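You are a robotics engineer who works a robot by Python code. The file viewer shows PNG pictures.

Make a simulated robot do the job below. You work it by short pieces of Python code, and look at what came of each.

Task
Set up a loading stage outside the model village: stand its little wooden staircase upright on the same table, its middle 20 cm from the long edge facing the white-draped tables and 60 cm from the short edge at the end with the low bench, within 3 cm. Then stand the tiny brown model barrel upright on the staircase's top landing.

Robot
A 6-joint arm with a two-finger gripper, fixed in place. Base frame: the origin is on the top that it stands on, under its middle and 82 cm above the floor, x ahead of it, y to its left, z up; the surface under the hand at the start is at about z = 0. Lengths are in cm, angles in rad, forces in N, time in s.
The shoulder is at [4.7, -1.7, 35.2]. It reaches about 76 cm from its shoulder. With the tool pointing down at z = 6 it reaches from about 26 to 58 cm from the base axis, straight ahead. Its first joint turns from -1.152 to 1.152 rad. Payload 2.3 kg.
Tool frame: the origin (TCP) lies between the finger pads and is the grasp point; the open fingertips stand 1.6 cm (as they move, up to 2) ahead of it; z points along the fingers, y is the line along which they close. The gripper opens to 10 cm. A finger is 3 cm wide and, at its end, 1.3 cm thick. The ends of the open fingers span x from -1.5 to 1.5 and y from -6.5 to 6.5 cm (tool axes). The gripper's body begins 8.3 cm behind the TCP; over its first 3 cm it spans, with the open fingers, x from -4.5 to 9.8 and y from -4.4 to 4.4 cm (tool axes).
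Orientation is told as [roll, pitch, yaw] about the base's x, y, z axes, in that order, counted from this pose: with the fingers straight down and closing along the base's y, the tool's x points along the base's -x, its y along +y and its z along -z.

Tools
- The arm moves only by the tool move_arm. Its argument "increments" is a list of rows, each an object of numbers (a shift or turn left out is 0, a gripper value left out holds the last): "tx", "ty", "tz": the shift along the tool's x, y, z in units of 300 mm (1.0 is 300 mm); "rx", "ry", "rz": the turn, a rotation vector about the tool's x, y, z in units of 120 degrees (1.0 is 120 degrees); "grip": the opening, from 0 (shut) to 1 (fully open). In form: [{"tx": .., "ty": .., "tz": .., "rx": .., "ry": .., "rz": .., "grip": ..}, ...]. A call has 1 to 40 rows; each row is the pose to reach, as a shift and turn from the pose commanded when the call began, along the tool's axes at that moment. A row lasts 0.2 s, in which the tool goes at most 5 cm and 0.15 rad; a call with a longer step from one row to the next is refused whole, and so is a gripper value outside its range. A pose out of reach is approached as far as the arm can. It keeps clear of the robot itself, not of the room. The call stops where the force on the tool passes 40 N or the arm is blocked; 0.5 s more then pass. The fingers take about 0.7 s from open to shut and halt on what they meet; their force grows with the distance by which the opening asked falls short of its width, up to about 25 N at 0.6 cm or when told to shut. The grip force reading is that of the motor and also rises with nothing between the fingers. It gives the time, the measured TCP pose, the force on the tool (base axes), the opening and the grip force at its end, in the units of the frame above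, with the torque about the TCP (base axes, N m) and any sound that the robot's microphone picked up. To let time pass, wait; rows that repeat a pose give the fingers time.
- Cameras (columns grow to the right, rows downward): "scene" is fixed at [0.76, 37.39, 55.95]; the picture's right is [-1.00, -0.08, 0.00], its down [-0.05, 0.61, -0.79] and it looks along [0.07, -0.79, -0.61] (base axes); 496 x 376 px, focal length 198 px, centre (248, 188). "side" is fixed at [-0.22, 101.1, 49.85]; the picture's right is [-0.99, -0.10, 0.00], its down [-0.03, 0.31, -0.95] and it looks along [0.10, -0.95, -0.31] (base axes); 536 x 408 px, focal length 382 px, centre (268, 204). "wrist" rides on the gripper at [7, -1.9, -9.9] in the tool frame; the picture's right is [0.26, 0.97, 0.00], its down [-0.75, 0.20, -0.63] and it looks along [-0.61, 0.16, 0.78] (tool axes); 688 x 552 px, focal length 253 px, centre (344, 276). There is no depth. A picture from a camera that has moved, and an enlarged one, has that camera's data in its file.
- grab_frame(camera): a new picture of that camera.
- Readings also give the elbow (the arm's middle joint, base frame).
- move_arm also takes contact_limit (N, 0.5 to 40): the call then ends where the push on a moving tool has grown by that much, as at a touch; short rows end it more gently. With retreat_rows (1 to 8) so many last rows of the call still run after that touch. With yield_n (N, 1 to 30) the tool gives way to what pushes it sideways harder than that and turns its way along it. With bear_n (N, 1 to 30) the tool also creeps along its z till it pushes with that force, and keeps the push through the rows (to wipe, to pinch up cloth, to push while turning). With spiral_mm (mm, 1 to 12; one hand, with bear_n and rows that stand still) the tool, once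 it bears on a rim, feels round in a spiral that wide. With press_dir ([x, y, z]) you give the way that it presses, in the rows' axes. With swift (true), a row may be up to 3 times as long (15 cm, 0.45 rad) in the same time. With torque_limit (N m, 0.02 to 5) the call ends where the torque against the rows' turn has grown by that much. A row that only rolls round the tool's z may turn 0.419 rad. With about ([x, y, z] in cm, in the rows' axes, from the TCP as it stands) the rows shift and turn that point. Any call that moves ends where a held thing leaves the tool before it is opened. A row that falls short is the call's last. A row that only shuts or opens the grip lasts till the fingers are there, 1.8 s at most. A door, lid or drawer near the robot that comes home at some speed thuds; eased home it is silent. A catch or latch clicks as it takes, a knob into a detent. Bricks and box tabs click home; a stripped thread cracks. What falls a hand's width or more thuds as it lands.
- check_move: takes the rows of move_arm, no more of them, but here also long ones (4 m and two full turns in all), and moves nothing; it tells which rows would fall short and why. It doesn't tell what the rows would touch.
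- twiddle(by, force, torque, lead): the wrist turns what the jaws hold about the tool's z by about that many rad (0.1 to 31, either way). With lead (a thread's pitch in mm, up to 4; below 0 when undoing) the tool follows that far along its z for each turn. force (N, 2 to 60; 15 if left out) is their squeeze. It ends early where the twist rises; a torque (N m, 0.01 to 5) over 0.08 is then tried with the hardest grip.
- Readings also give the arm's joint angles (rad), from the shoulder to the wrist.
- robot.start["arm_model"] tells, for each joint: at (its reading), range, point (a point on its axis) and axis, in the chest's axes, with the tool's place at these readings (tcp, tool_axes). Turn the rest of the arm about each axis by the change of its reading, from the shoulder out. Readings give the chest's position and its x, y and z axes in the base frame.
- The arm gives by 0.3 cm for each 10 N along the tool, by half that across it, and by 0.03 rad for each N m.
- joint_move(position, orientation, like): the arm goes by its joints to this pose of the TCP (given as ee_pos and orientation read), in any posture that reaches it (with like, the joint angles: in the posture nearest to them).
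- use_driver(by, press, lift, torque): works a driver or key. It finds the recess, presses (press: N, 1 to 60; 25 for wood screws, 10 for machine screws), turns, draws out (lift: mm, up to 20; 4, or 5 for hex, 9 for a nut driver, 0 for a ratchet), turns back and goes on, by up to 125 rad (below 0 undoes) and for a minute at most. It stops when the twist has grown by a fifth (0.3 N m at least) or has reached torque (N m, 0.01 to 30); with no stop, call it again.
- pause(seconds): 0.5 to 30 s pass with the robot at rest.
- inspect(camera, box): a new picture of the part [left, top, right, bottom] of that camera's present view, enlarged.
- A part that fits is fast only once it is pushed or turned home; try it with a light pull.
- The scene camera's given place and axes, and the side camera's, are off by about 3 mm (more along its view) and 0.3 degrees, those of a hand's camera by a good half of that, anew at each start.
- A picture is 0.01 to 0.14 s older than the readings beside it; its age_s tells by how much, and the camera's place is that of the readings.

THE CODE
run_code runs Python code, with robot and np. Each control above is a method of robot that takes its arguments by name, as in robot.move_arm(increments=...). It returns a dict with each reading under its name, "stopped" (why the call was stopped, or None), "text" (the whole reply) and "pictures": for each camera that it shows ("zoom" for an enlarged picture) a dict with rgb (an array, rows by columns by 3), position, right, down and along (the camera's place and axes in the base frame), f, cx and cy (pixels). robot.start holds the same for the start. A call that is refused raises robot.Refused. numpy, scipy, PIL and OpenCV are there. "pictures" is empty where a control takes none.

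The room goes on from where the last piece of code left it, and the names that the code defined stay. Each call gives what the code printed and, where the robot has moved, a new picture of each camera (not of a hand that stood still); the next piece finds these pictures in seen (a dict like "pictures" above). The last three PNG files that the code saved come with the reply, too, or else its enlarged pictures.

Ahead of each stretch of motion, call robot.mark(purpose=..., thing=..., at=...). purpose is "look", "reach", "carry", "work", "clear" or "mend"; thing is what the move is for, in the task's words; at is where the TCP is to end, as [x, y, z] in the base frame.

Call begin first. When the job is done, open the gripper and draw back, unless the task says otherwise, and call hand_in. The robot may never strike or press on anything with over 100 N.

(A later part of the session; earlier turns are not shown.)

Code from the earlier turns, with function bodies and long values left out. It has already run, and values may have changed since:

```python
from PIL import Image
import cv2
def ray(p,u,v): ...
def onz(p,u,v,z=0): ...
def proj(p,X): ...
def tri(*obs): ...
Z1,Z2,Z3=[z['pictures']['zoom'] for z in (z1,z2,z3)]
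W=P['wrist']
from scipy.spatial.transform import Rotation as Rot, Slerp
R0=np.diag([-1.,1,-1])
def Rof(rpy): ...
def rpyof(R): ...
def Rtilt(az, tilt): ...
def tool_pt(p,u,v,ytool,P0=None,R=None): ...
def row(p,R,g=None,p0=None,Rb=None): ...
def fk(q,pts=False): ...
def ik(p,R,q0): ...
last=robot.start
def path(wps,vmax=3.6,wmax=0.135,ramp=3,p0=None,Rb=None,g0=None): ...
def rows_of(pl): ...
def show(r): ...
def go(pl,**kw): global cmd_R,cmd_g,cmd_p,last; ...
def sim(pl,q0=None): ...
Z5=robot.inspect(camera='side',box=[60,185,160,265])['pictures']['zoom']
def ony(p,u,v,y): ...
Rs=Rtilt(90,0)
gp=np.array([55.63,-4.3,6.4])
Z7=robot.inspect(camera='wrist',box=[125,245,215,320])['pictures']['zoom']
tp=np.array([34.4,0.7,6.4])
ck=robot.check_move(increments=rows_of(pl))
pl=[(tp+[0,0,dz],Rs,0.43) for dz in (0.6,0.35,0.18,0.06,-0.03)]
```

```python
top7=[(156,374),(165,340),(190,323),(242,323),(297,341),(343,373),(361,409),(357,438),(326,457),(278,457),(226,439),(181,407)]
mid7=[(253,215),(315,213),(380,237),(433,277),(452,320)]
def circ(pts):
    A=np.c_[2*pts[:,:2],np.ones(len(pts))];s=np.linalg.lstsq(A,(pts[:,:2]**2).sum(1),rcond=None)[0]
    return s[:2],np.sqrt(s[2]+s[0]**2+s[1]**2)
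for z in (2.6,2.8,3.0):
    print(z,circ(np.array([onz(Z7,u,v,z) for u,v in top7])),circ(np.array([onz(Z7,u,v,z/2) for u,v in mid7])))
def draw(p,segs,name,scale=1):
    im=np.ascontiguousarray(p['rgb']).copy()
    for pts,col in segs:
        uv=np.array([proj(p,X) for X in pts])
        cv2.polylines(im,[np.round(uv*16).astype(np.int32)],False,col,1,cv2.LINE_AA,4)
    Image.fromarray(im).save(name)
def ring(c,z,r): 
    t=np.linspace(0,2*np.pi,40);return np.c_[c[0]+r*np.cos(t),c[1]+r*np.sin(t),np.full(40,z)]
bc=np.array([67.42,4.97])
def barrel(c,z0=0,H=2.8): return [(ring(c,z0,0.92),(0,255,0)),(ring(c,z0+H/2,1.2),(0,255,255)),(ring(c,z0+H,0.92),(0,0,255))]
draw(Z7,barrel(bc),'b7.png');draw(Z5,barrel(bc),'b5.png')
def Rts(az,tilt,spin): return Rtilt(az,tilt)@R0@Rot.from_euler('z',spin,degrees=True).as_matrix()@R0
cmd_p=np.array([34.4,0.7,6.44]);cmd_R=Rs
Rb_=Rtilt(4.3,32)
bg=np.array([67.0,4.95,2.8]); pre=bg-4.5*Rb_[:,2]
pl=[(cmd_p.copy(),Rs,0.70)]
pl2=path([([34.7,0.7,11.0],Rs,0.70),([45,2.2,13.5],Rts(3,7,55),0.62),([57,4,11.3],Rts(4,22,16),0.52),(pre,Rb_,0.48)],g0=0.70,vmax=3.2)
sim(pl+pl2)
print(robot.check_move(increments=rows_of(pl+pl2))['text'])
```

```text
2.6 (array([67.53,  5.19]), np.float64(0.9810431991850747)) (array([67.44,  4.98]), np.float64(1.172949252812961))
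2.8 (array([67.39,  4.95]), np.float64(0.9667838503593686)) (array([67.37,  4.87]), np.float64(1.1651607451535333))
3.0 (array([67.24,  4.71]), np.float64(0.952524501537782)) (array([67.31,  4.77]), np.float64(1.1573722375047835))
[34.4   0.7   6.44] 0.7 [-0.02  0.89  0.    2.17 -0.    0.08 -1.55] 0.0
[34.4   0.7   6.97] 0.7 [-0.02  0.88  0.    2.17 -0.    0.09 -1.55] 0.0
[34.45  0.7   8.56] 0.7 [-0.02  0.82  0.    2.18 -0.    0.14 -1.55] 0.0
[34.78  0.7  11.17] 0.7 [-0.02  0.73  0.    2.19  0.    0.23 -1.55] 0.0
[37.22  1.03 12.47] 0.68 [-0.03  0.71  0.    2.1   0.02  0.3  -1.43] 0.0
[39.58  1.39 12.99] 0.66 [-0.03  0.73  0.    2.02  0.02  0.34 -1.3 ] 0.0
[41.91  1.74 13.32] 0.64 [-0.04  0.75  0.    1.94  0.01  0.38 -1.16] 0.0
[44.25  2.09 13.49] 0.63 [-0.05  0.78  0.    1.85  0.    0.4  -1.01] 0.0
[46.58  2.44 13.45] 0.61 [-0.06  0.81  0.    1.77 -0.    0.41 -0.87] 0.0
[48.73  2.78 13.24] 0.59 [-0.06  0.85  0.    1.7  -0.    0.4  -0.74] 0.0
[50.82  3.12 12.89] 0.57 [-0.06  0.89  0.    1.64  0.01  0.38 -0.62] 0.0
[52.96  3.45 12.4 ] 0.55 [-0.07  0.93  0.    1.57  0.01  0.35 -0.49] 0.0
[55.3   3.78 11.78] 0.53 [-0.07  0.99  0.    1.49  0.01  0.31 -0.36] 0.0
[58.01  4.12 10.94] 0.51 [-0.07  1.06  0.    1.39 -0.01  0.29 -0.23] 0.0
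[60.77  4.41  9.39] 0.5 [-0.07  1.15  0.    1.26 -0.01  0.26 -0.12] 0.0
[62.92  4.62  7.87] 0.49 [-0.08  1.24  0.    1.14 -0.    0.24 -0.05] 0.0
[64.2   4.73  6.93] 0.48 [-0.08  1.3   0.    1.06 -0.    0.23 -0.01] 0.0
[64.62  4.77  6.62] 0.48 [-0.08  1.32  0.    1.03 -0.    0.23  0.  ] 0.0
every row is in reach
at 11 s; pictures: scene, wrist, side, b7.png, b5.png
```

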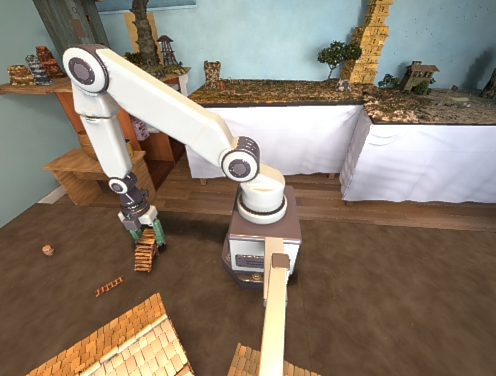

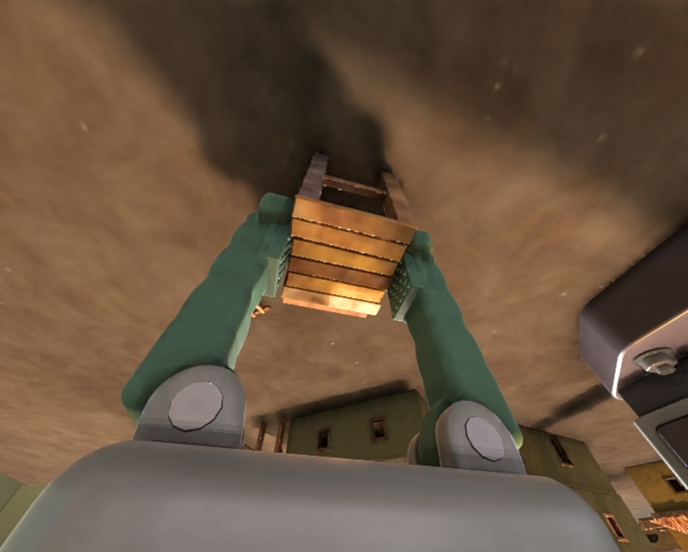

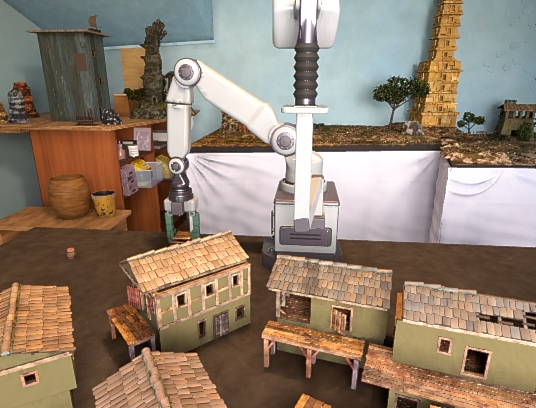

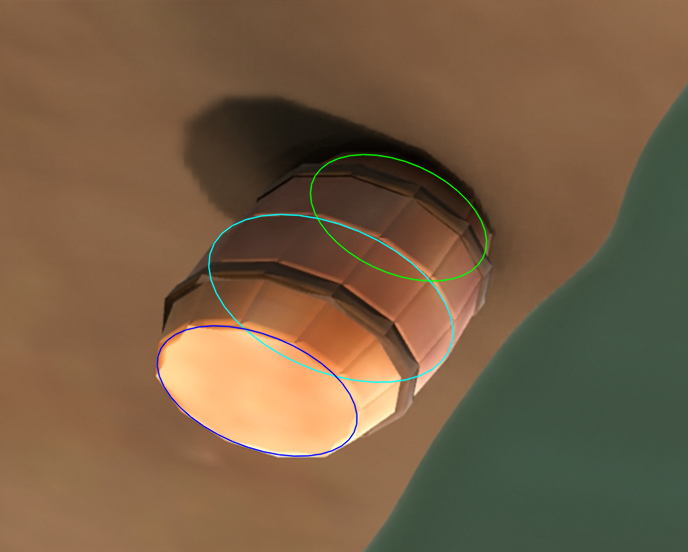

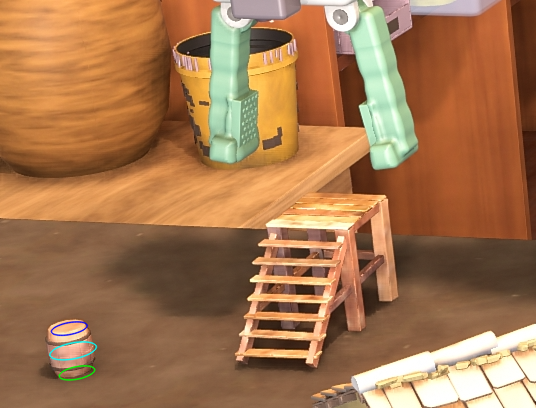

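```python
pl=[(cmd_p.copy(),Rs,0.70)]+path([([34.5,0.7,11.0],Rs,0.70)],g0=0.70,vmax=2.4,ramp=2)
robot.mark(purpose='clear',thing='little wooden staircase',at=[34.5,0.7,11.0])
r=go(pl)
Wst=r['pictures']['wrist']
if r['stopped'] is None:
    pl=path([([45,2.2,13.0],Rts(3,7,55),0.62),([57,4,11.3],Rts(4,22,16),0.52),(pre,Rb_,0.48)],vmax=3.2)
    ck=robot.check_move(increments=rows_of(pl));print(ck['text'])
    if 'every row' in ck['text']:
        robot.mark(purpose='reach',thing='tiny brown model barrel',at=pre.tolist())
        r=go(pl)
        Z9=robot.inspect(camera='side',box=[45,205,125,270])['pictures']['zoom']
        Z10=robot.inspect(camera='wrist',box=[240,150,440,310])['pictures']['zoom']
Image.fromarray(Wst['rgb']).save('wst.png')
```

```text
{'stopped': None, 'clock': 12.8, 'ee_pos': [34.44, 0.51, 11.06], 'orientation': [-0.001, -0.002, 1.568], 'contact_force': [0.5, -0.4, 0.3], 'ft_torque': [-0.01, 0.02, -0.01], 'finger_gap': 6.98, 'gripper_force': 0.1, 'joint angles': [-0.017, 0.735, 0.0, 2.194, 0.01, 0.211, -1.562]}
Traceback (most recent call last):
  File "code13", line 5, in <module>
    Wst=r['pictures']['wrist']
        ~~~~~~~~~~~~~^^^^^^^^^
KeyError: 'wrist'
at 13 s; pictures: scene, wrist, side
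```

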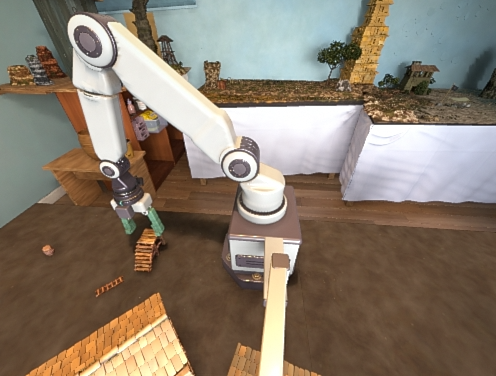

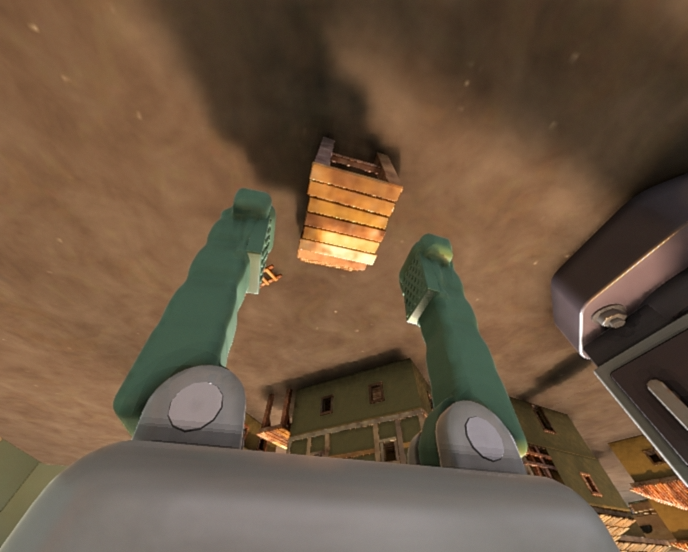

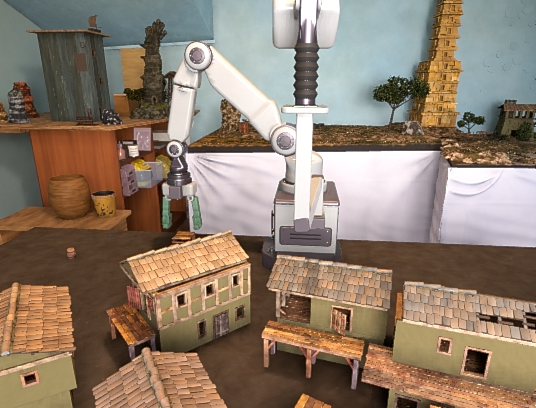

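```python
Zst=robot.inspect(camera='wrist',box=[260,125,450,285])['pictures']['zoom']
cmd_p=np.array([34.47,0.58,11.03]); cmd_R=Rtilt(89.9,0)
pl=path([([45,2.2,13.0],Rts(3,7,55),0.62),([57,4,11.3],Rts(4,22,16),0.52),(pre,Rb_,0.48)],vmax=3.2)
ck=robot.check_move(increments=rows_of(pl));print(ck['text'])
if 'every row' in ck['text']:
    robot.mark(purpose='reach',thing='tiny brown model barrel',at=pre.tolist())
    r=go(pl)
    Z9=robot.inspect(camera='side',box=[45,205,125,270])['pictures']['zoom']
    Z10=robot.inspect(camera='wrist',box=[240,150,440,310])['pictures']['zoom']
print(pre, rpyof(Rb_))
```

```text
every row is in reach
{'stopped': None, 'clock': 16.6, 'ee_pos': [64.67, 4.85, 6.46], 'orientation': [0.0, -0.56, 0.077], 'contact_force': [0.1, -0.5, 0.8], 'ft_torque': [-0.01, 0.01, 0.04], 'finger_gap': 4.83, 'gripper_force': 0.1, 'joint angles': [-0.075, 1.326, 0.0, 1.025, 0.005, 0.23, -0.009]}
[64.62  4.77  6.62] [ 0.   -0.56  0.08]
at 17 s; pictures: scene, wrist, side, 036_zoom.png, 039_zoom.png, 040_zoom.png
```

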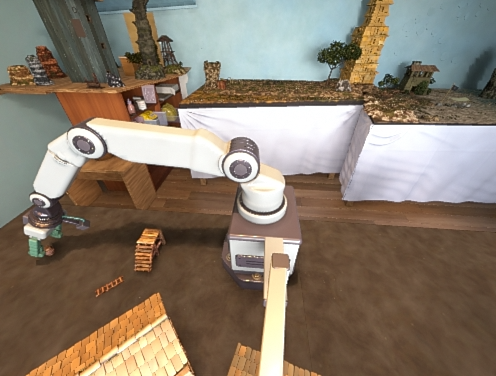

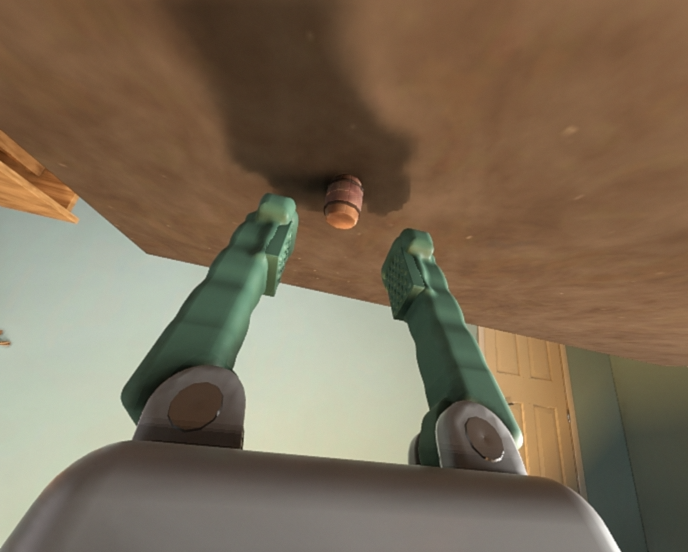

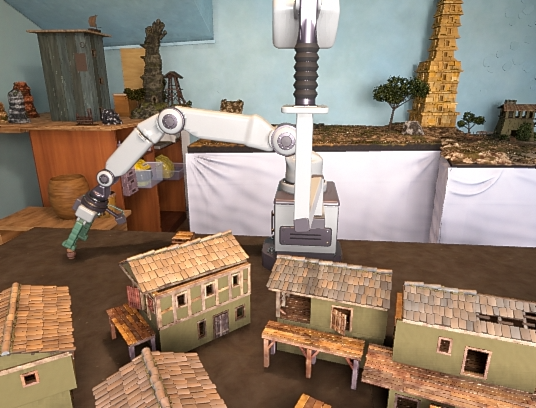

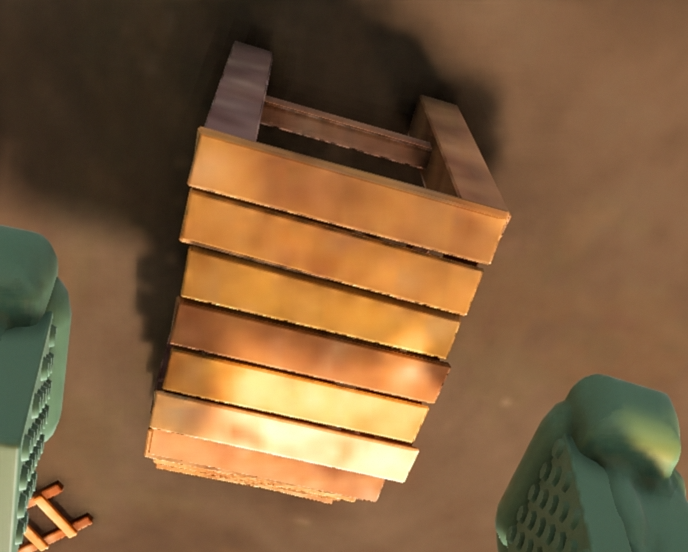

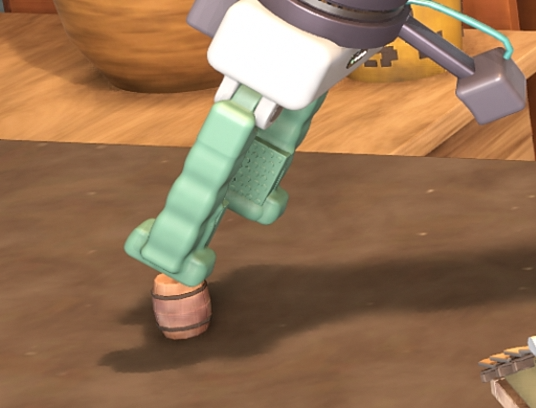

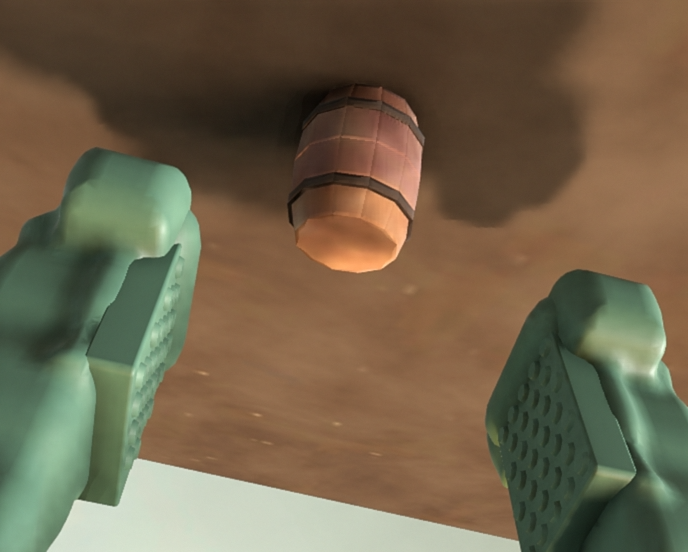

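```python
print('barrel top',tri((Z10,347,243),(Z7,258,391)), onz(Z10,347,243,2.8))
segs=barrel(np.array([67.4,4.95]))
draw(Z10,segs,'b10.png')
LC=[onz(Zst,u,v,6.7) for u,v in [(510,218),(199,128),(150,425),(405,483)]]
print('landing',LC,np.mean(LC,0))
Wn=seen['wrist']
print('table corner',onz(Wn,146,253),'short edge',onz(Z10,140,459),onz(Z10,515,540),onz(Wn,600,352),'long edge',onz(Wn,78,195))
print(tri((W,257,402),(Wn,146,253)))
P0=np.array(last['ee_pos']);Rn=Rof(last['orientation'])
# pad corners, right finger and left finger
for y in (2.42,):
    print('R pad',[tool_pt(Z10,u,v,yy,P0,Rn) for u,v,yy in [(559,342,2.35),(598,467,2.65),(500,425,2.35)]])
    print('L pad',[tool_pt(Z10,u,v,yy,P0,Rn) for u,v,yy in [(180,243,-2.35),(132,365,-2.65),(118,505,-2.65)]])
print('tips',[tool_pt(Z10,u,v,yy,P0,Rn) for u,v,yy in [(575,271,2.6),(185,180,-2.5),(487,415,2.4)]])
print('side tips',[tool_pt(Z9,u,v,3.2,P0,Rn) for u,v in [(124,248),(198,286),(215,257),(135,226),(160,272)]])
print('side far pad',[tool_pt(Z9,u,v,-2.5,P0,Rn) for u,v in [(254,139),(292,156),(262,205),(228,189)]])
```

```text
barrel top (array([67.44,  5.01,  2.63]), [0.09656224226040806, 0.09656224226041064]) [67.01  4.89  2.8 ]
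landing [array([31.91, -2.24,  6.7 ]), array([37.06, -2.31,  6.7 ]), array([37.  ,  3.24,  6.7 ]), array([31.82,  3.29,  6.7 ])] [34.44  0.5   6.7 ]
table corner [ 93.47 -16.63   0.  ] short edge [94.19  2.32  0.  ] [94.33 21.83  0.  ] [94.56 75.54  0.  ] long edge [ 79.43 -16.82   0.  ]
(array([ 94.48, -17.08,  -0.24]), [0.04772631569842099, 0.04772631569843625])
R pad [array([ 1.59,  2.35, -0.36]), array([ 1.16,  2.65, -2.29]), array([-0.35,  2.35,  0.26])]
L pad [array([ 3.54, -2.35, -3.71]), array([ 1.97, -2.65, -3.3 ]), array([-0.17, -2.65, -3.01])]
tips [array([2.09, 2.6 , 0.79]), array([ 3.47, -2.5 , -2.41]), array([-0.78,  2.4 ,  1.06])]
side tips [array([-2.28,  3.2 ,  2.2 ]), array([1.3 , 3.2 , 2.12]), array([1.39, 3.2 , 0.38]), array([-2.28,  3.2 ,  0.93]), array([-0.43,  3.2 ,  2.42])]
side far pad [array([-0.87, -2.5 , -2.29]), array([ 1.  , -2.5 , -2.46]), array([ 0.8 , -2.5 ,  0.61]), array([-0.89, -2.5 ,  0.73])]
at 17 s; pictures: b10.png
```

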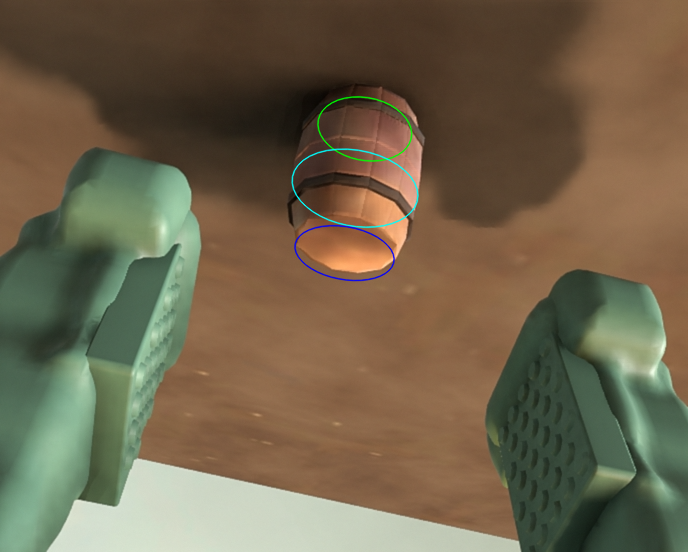

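```python
cmd_p=np.array([64.66,4.83,6.5])
bg=np.array([67.1,4.98,2.82])
pl=path([(bg,Rb_,0.42)],vmax=1.0,ramp=2)
robot.mark(purpose='reach',thing='tiny brown model barrel',at=bg.tolist())
r=go(pl,contact_limit=4)
Z11=robot.inspect(camera='side',box=[45,215,115,272])['pictures']['zoom']
Z12=robot.inspect(camera='wrist',box=[240,160,440,320])['pictures']['zoom']
```

```text
{'stopped': None, 'clock': 19.0, 'ee_pos': [67.17, 5.07, 2.89], 'orientation': [0.0, -0.559, 0.077], 'contact_force': [0.5, -0.6, 1.1], 'ft_torque': [-0.03, 0.0, 0.04], 'finger_gap': 4.3, 'gripper_force': 0.1, 'joint angles': [-0.075, 1.559, 0.0, 0.634, 0.003, 0.389, -0.005]}
at 19 s; pictures: scene, wrist, side, 043_zoom.png, 044_zoom.png
```

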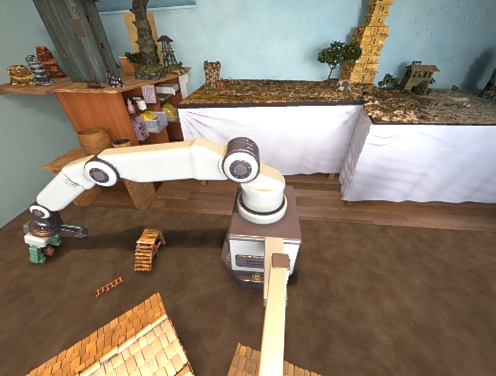

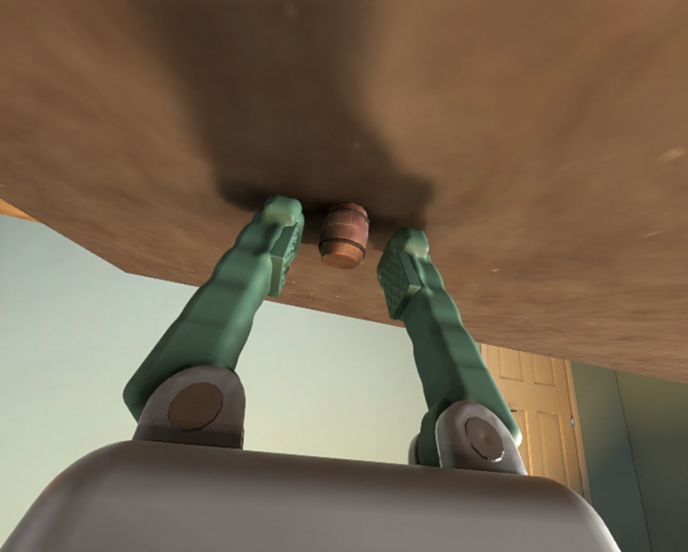

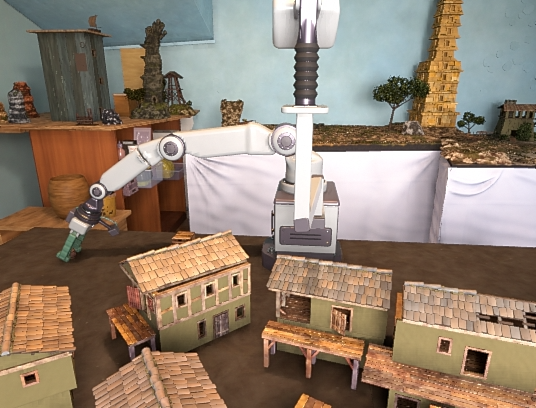

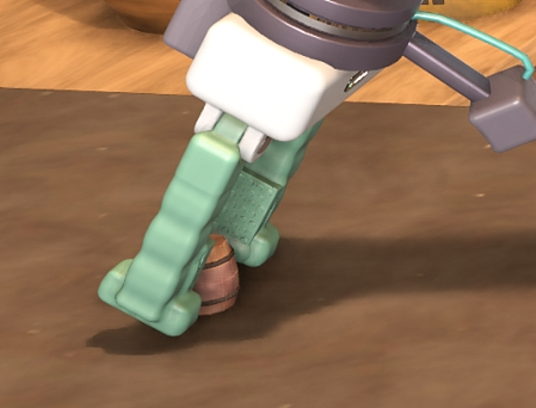

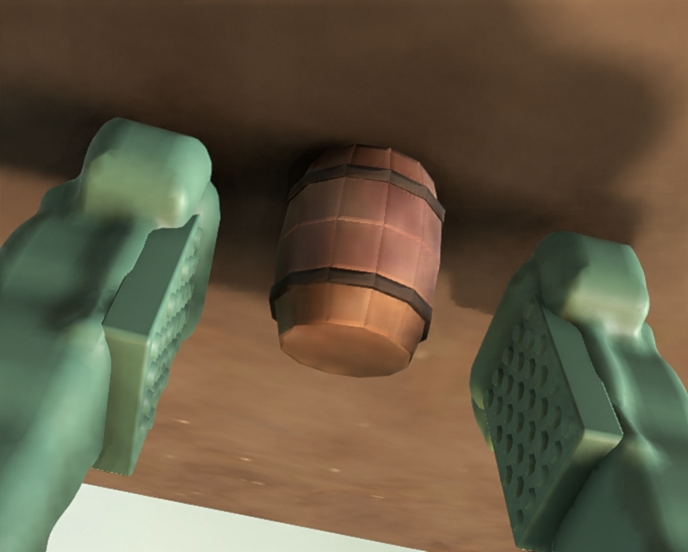

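```python
robot.mark(purpose='reach',thing='tiny brown model barrel',at=bg.tolist())
r=go([(bg,Rb_,0.34),(bg,Rb_,0.27),(bg,Rb_,0.20)])
Z13=robot.inspect(camera='side',box=[45,215,115,272])['pictures']['zoom']
Z14=robot.inspect(camera='wrist',box=[240,160,440,320])['pictures']['zoom']
```

```text
{'stopped': None, 'clock': 20.5, 'ee_pos': [67.16, 5.07, 2.88], 'orientation': [0.0, -0.559, 0.077], 'contact_force': [0.2, -0.1, -0.3], 'ft_torque': [-0.01, -0.05, 0.01], 'finger_gap': 2.3, 'gripper_force': 7.5, 'joint angles': [-0.075, 1.559, 0.0, 0.635, 0.003, 0.389, -0.005]}
at 21 s; pictures: scene, wrist, side, 047_zoom.png, 048_zoom.png
```

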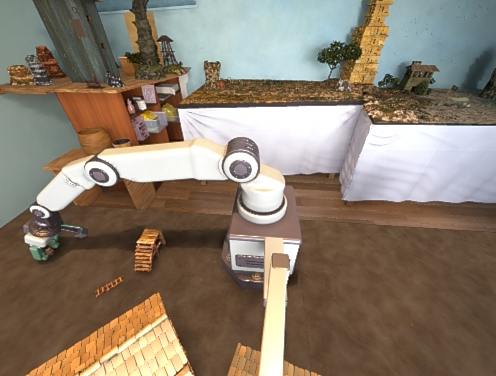

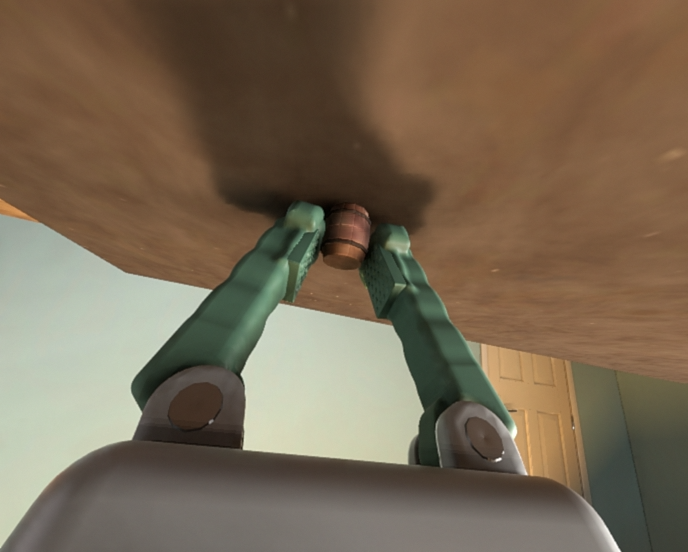

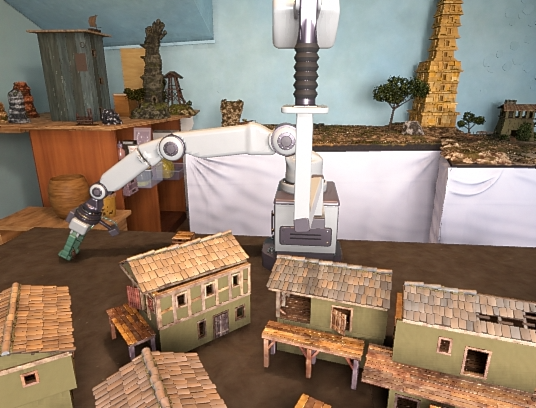

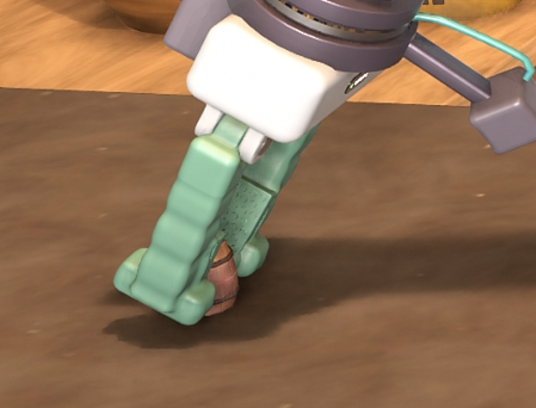

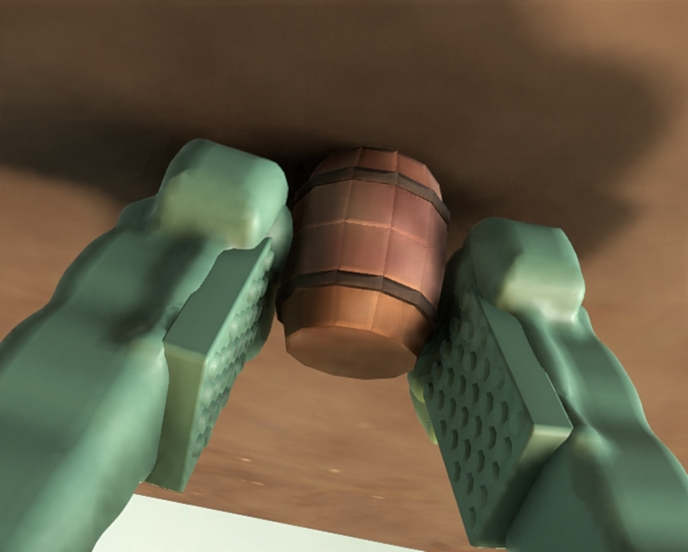

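```python
azr=np.degrees(np.arctan2(5.07+0.08,67.16-0.04));print(azr)
cmd_p=np.array([67.15,5.05,2.86]); cmd_R=Rtilt(4.39,32.02)
def rad(r,z): return np.array([0.04+r*np.cos(np.radians(azr)),-0.08+r*np.sin(np.radians(azr)),z])
AZ=45
Rp=Rtilt(AZ,32)
pp=np.array([34.44,0.5,9.58])-0.27*np.array([np.cos(np.radians(AZ)),np.sin(np.radians(AZ)),0])
Rr=Rtilt(azr,32)
plc=path([(rad(66.3,6.0),Rr,None),(rad(59,11.5),Rr,None),(rad(49.5,13.3),Rr,None),([40.5,2.0,13.3],Rtilt(23,32),None),(pp+[0.3,0.05,2.5],Rtilt(AZ-1,32),None),(pp+[0,0,1.3],Rp,None)],vmax=2.6,wmax=0.09,ramp=3)
sim(plc)
print(robot.check_move(increments=rows_of(plc))['text'])
print(robot.check_move(increments=rows_of(plc+[(pp,Rp,0.2),(pp-3*Rp[:,2],Rp,0.4),(pp+[0,0,8],Rp,0.4)]))['text'])
```

```text
4.38760797386119
[67.07  5.05  3.27] 0.2 [-0.08  1.54  0.    0.66  0.    0.38 -0.  ] 0.0
[66.77  5.03  4.48] 0.2 [-0.08  1.48  0.    0.75  0.    0.35 -0.  ] 0.0
[65.92  4.98  6.38] 0.2 [-0.08  1.38  0.    0.9  -0.    0.3   0.  ] 0.0
[64.3   4.86  8.27] 0.2 [-0.08  1.27  0.    1.09 -0.    0.23  0.  ] 0.0
[62.32  4.7   9.79] 0.2 [-0.08  1.17  0.    1.26 -0.    0.15  0.  ] 0.0
[60.14  4.53 11.  ] 0.2 [-0.08  1.08  0.    1.42 -0.    0.08  0.  ] 0.0
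[57.8   4.36 11.84] 0.2 [-0.08  1.    0.    1.57 -0.02  0.01  0.02] 0.0
[55.39  4.2  12.49] 0.2 [-0.08  0.94  0.    1.71  0.01 -0.07 -0.01] 0.0
[52.94  4.03 12.98] 0.2 [-0.08  0.88  0.    1.85  0.   -0.14 -0.  ] 0.0
[50.47  3.82 13.27] 0.2 [-0.08  0.83  0.    1.97  0.   -0.22 -0.  ] 0.0
[47.99  3.52 13.3 ] 0.2 [-0.07  0.79  0.    2.09 -0.04 -0.3   0.02] 0.0
[45.54  3.1  13.3 ] 0.2 [-0.04  0.77  0.    2.2  -0.18 -0.38  0.06] 0.0
[43.55  2.69 13.3 ] 0.2 [-0.    0.75  0.    2.28 -0.31 -0.45  0.07] 0.0
[41.81  2.31 13.3 ] 0.2 [ 0.04  0.74  0.    2.34 -0.42 -0.5   0.05] 0.0
[40.1  1.9 13.3] 0.2 [ 0.09  0.73  0.    2.39 -0.53 -0.54  0.02] 0.0
[38.55  1.49 13.23] 0.2 [ 0.14  0.73  0.    2.43 -0.63 -0.57 -0.02] 0.0
[37.17  1.09 13.07] 0.2 [ 0.18  0.73  0.    2.46 -0.73 -0.59 -0.06] 0.0
[35.87  0.7  12.76] 0.2 [ 0.23  0.75  0.    2.47 -0.82 -0.61 -0.11] 0.0
[34.79  0.41 12.26] 0.2 [ 0.27  0.77  0.    2.48 -0.89 -0.62 -0.16] 0.0
[34.32  0.32 11.29] 0.2 [ 0.28  0.81  0.    2.48 -0.88 -0.64 -0.22] 0.0
[34.25  0.31 10.88] 0.2 [ 0.28  0.83  0.    2.47 -0.87 -0.65 -0.24] 0.0
every row is in reach
every row is in reach
at 21 s; pictures: scene, wrist, side
```

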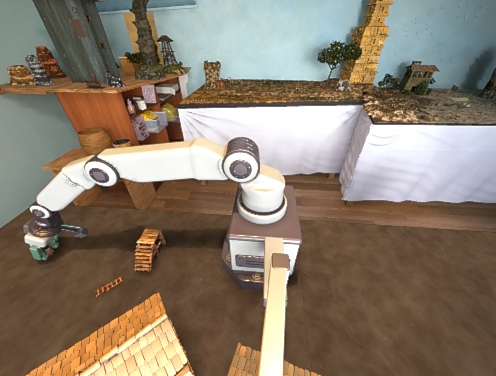

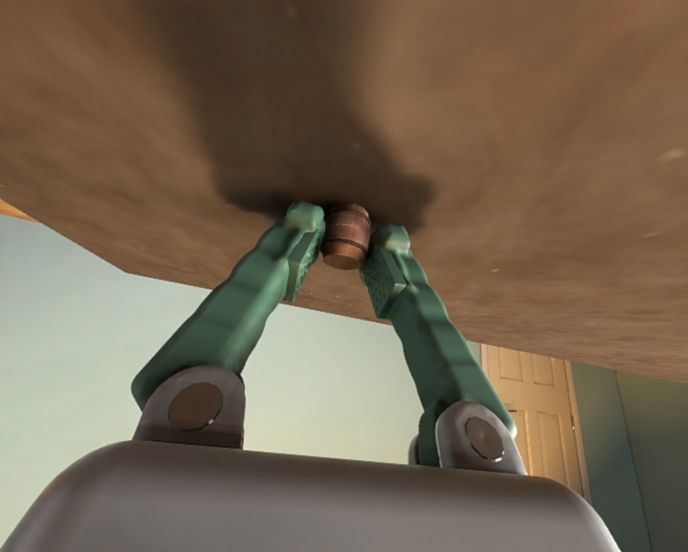

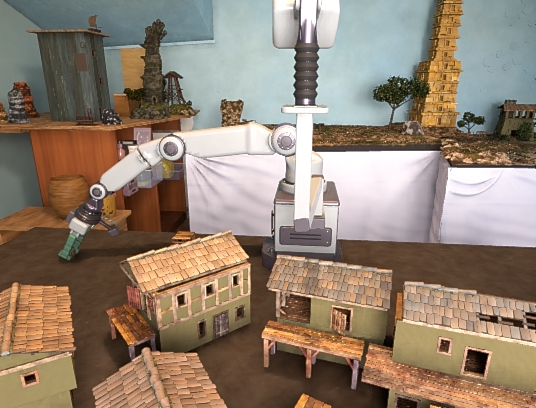

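```python
robot.mark(purpose='carry',thing='tiny brown model barrel',at=pp.tolist())
r=go(plc)
print(rpyof(Rp),pp)
Z15=robot.inspect(camera='scene',box=[120,205,190,275])['pictures']['zoom']
Z16=robot.inspect(camera='wrist',box=[240,110,460,320])['pictures']['zoom']
Z17=robot.inspect(camera='side',box=[150,190,220,250])['pictures']['zoom']
```

```text
{'stopped': None, 'clock': 25.0, 'ee_pos': [33.99, 0.34, 10.9], 'orientation': [-0.001, -0.561, 0.786], 'contact_force': [0.0, -0.5, -0.4], 'ft_torque': [0.05, -0.02, 0.01], 'finger_gap': 2.3, 'gripper_force': 7.4, 'joint angles': [0.286, 0.829, 0.0, 2.478, -0.873, -0.654, -0.243]}
[ 0.   -0.56  0.79] [34.25  0.31  9.58]
at 25 s; pictures: scene, wrist, side, 054_zoom.png, 055_zoom.png, 056_zoom.png
```

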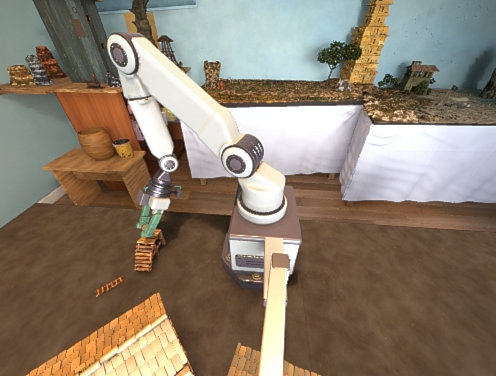

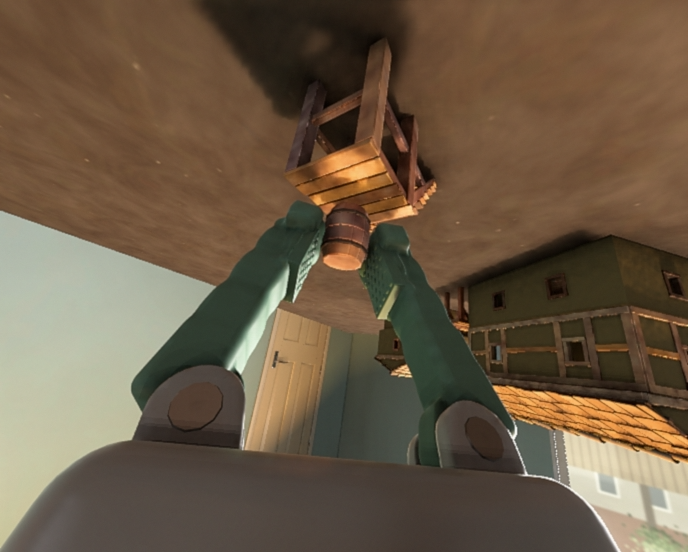

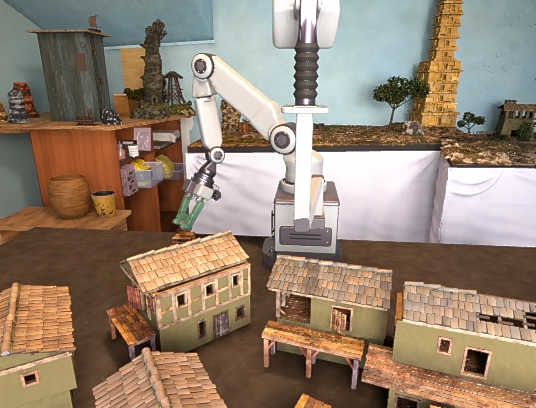

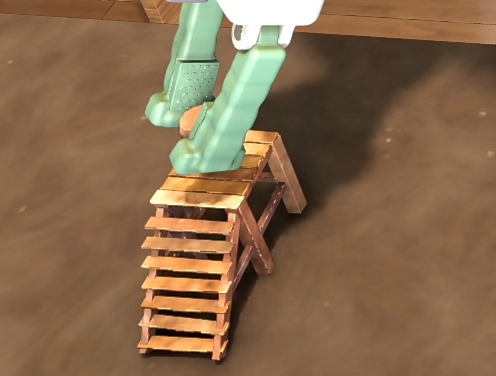

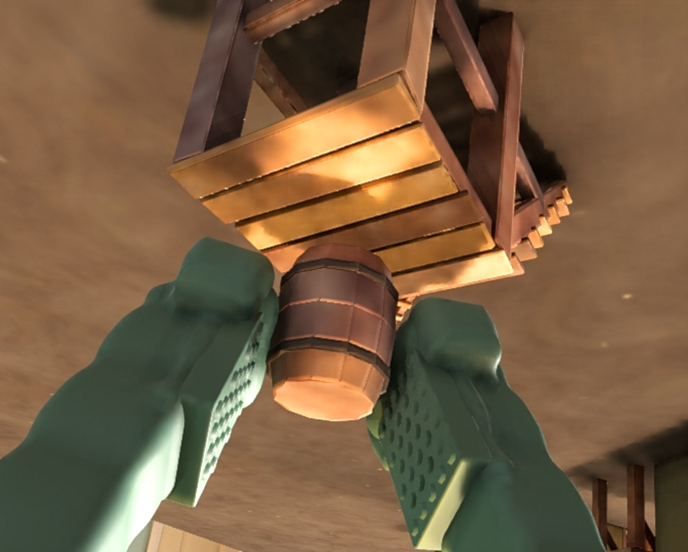

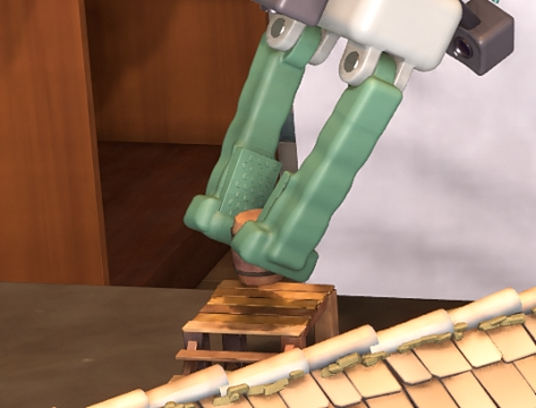

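```python
print([tri((Z16,a,b),(Zst,u,v)) for (a,b),(u,v) in [((400,76),(510,218)),((169,171),(199,128)),((514,272),(405,483))]])
P0=np.array(last['ee_pos']);Rn=Rof(last['orientation'])
# barrel top centre in the hand, from the grasp
bt=Rof([0,-0.559,0.077]).T@(np.array([67.42,5.05,2.8])-np.array([67.16,5.07,2.88]))
print('barrel top now',P0+Rn@bt, 'tri',tri((Z16,323,399),(Z17,251,215)))
def shift_cmp(pa,pb,pts):
    for u,v in pts:
        print(((u-pa['cx'])/pa['f'],(v-pa['cy'])/pa['f']))
print(np.array([(351-Z14['cx'])/Z14['f'],(352-Z14['cy'])/Z14['f']])*253,np.array([(323-Z16['cx'])/Z16['f'],(399-Z16['cy'])/Z16['f']])*253)
print(np.array([(378-Z14['cx'])/Z14['f'],(148-Z14['cy'])/Z14['f']])*253,np.array([(343-Z16['cx'])/Z16['f'],(244-Z16['cy'])/Z16['f']])*253)
```

```text
[(array([31.87, -2.21,  6.54]), [0.014785365498782692, 0.014785365498784368]), (array([37.05, -2.24,  6.56]), [0.026050224618594634, 0.02605022461859244]), (array([31.8 ,  3.33,  6.65]), [0.004053398610777875, 0.004053398610781739])]
barrel top now [34.2   0.49 10.82] tri (array([34.58,  0.53, 10.84]), [0.23975181498698356, 0.23975181498699472])
[ -1.98 -13.91] [ -1.98 -14.2 ]
[  5.88 -73.27] [  5.64 -73.23]
at 25 s; pictures: none, as the robot has not moved
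```

```python
cmd_p=np.array([34.02,0.33,10.89])
pq=np.array([34.2,0.33,9.58])
pl=[(np.array([34.12,0.33,10.5]),Rp,0.2)]+[(np.array([34.2,0.33,z]),Rp,0.2) for z in (10.1,9.85,9.7,9.6,9.5,9.4,9.3)]
robot.mark(purpose='carry',thing='tiny brown model barrel',at=pq.tolist())
r=go(pl,contact_limit=2)
Z18=robot.inspect(camera='wrist',box=[240,130,460,320])['pictures']['zoom']
Z19=robot.inspect(camera='side',box=[155,200,215,250])['pictures']['zoom']
```

```text
clock: 26.8
ee_pos: [34.4, 0.16, 9.64]
orientation: [-0.001, -0.559, 0.788]
contact_force: [-0.1, -0.2, -1.1]
ft_torque: [0.0, -0.02, 0.02]
finger_gap: 2.3
gripper_force: 6.8
joint angles: [0.283, 0.881, 0.0, 2.454, -0.843, -0.672, -0.276]
elbow: [28.25, -8.4, 52.12]
joints allow a turn about the tool's z of: [3.142, -2.618]
chest position: [0.04, -0.08, 35.2]
chest axes: [[1.0, 0.0, 0.0], [0.0, 1.0, 0.0], [0.0, 0.0, 1.0]]
stopped in row 6: the force on the tool changed by as much as was asked; the commanded pose now lies on the row's line, as far along as the tool got
{'stopped': "stopped in row 6: the force on the tool changed by as much as was asked; the commanded pose now lies on the row's line, as far along as the tool got", 'clock': 26.8, 'ee_pos': [34.4, 0.16, 9.64], 'orientation': [-0.001, -0.559, 0.788], 'contact_force': [-0.1, -0.2, -1.1], 'ft_torque': [0.0, -0.02, 0.02], 'finger_gap': 2.3, 'gripper_force': 6.8, 'joint angles': [0.283, 0.881, 0.0, 2.454, -0.843, -0.672, -0.276]}
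at 27 s; pictures: scene, wrist, side, 059_zoom.png, 060_zoom.png
```

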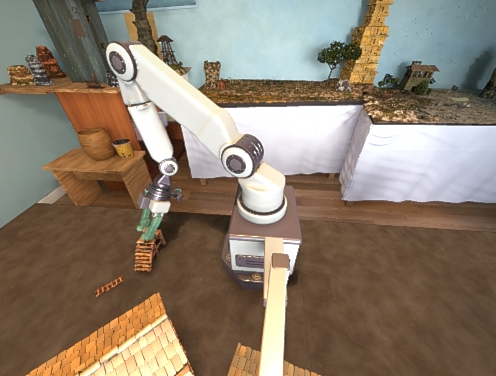

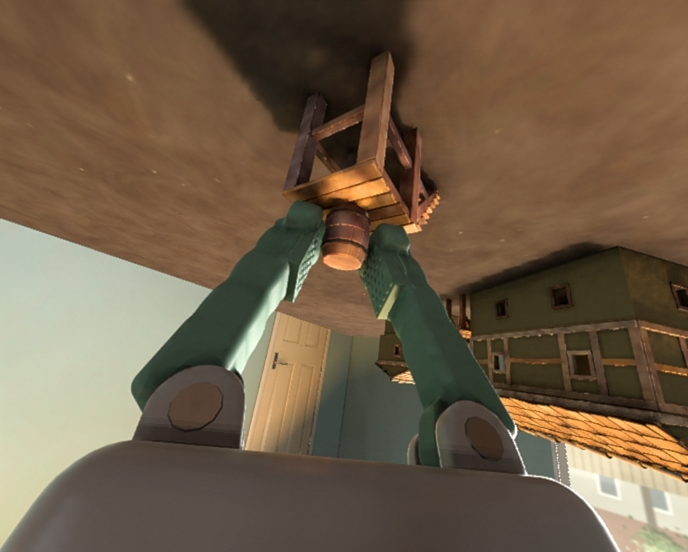

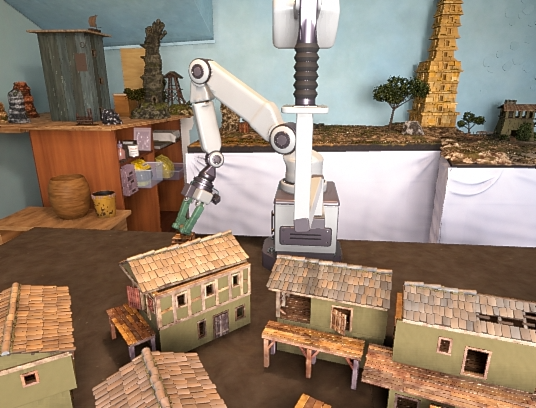

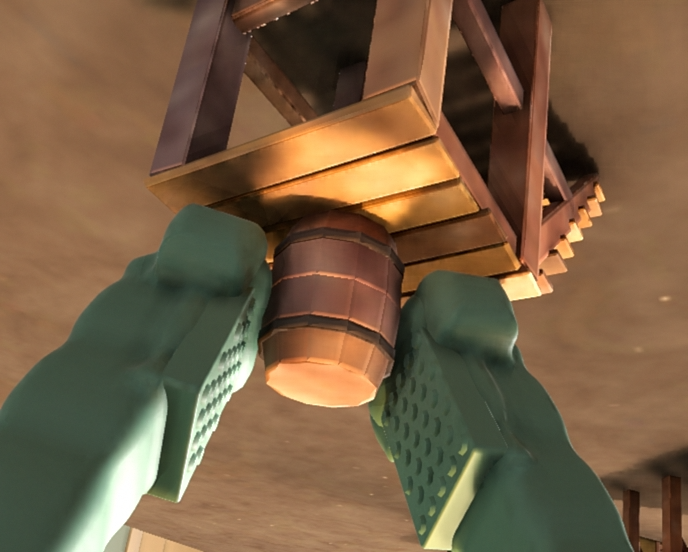

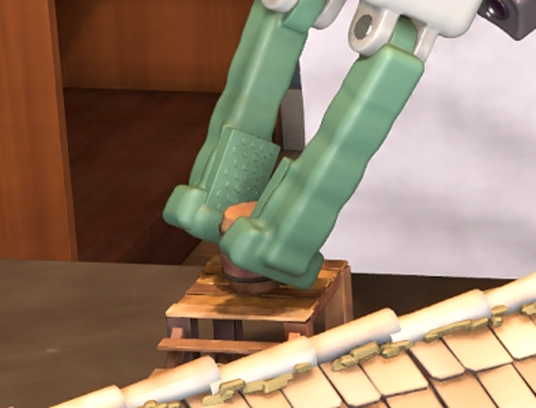

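```python
c0=cmd_p.copy(); Rc=cmd_R.copy()
end=c0+np.array([-0.5,-4.5,9.0])
pl=[(c0,Rc,0.27),(c0,Rc,0.35),(c0,Rc,0.43)]+path([(c0+np.array([-0.6,-0.7,3.2]),Rc,0.48),(end,Rtilt(45,24),0.8)],g0=0.43,vmax=2.2,ramp=3)
sim(pl)
ck=robot.check_move(increments=rows_of(pl));print(ck['text'])
if 'every row' in ck['text']:
    robot.mark(purpose='clear',thing='tiny brown model barrel',at=end.tolist())
    r=go(pl)
    Z20=robot.inspect(camera='scene',box=[120,210,185,275])['pictures']['zoom']
    Z21=robot.inspect(camera='side',box=[155,205,215,250])['pictures']['zoom']
    Z22=robot.inspect(camera='wrist',box=[270,90,450,260])['pictures']['zoom']
```

```text
[34.4   0.16  9.64] 0.27 [ 0.29  0.88  0.    2.45 -0.85 -0.67 -0.28] 0.0
[34.4   0.16  9.64] 0.35 [ 0.29  0.88  0.    2.45 -0.85 -0.67 -0.28] 0.0
[34.4   0.16  9.64] 0.43 [ 0.29  0.88  0.    2.45 -0.85 -0.67 -0.28] 0.0
[34.32  0.12  9.97] 0.43 [ 0.29  0.87  0.    2.46 -0.86 -0.67 -0.27] 0.0
[34.07 -0.04 10.96] 0.44 [ 0.3   0.83  0.    2.48 -0.89 -0.65 -0.24] 0.0
[33.81 -0.47 12.61] 0.47 [ 0.31  0.75  0.    2.5  -0.96 -0.62 -0.17] 0.0
[33.8  -1.24 14.53] 0.54 [ 0.33  0.66  0.    2.5  -1.09 -0.55 -0.03] 0.0
[33.82 -2.31 16.3 ] 0.63 [ 0.35  0.57  0.    2.48 -1.31 -0.47  0.2 ] 0.0
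[33.85 -3.39 17.64] 0.72 [ 0.35  0.5   0.    2.44 -1.56 -0.42  0.46] 0.0
[33.89 -4.09 18.4 ] 0.78 [ 0.36  0.47  0.    2.42 -1.75 -0.4   0.65] 0.0
[33.9  -4.34 18.64] 0.8 [ 0.36  0.46  0.    2.41 -1.81 -0.39  0.72] 0.0
every row is in reach
{'stopped': None, 'clock': 30.0, 'ee_pos': [33.83, -4.37, 18.65], 'orientation': [-0.001, -0.417, 0.779], 'contact_force': [0.2, -0.4, 0.2], 'ft_torque': [-0.01, 0.02, 0.04], 'finger_gap': 7.98, 'gripper_force': 0.1, 'joint angles': [0.358, 0.454, 0.0, 2.407, -1.813, -0.389, 0.73]}
at 30 s; pictures: scene, wrist, side, 064_zoom.png, 065_zoom.png, 066_zoom.png
```

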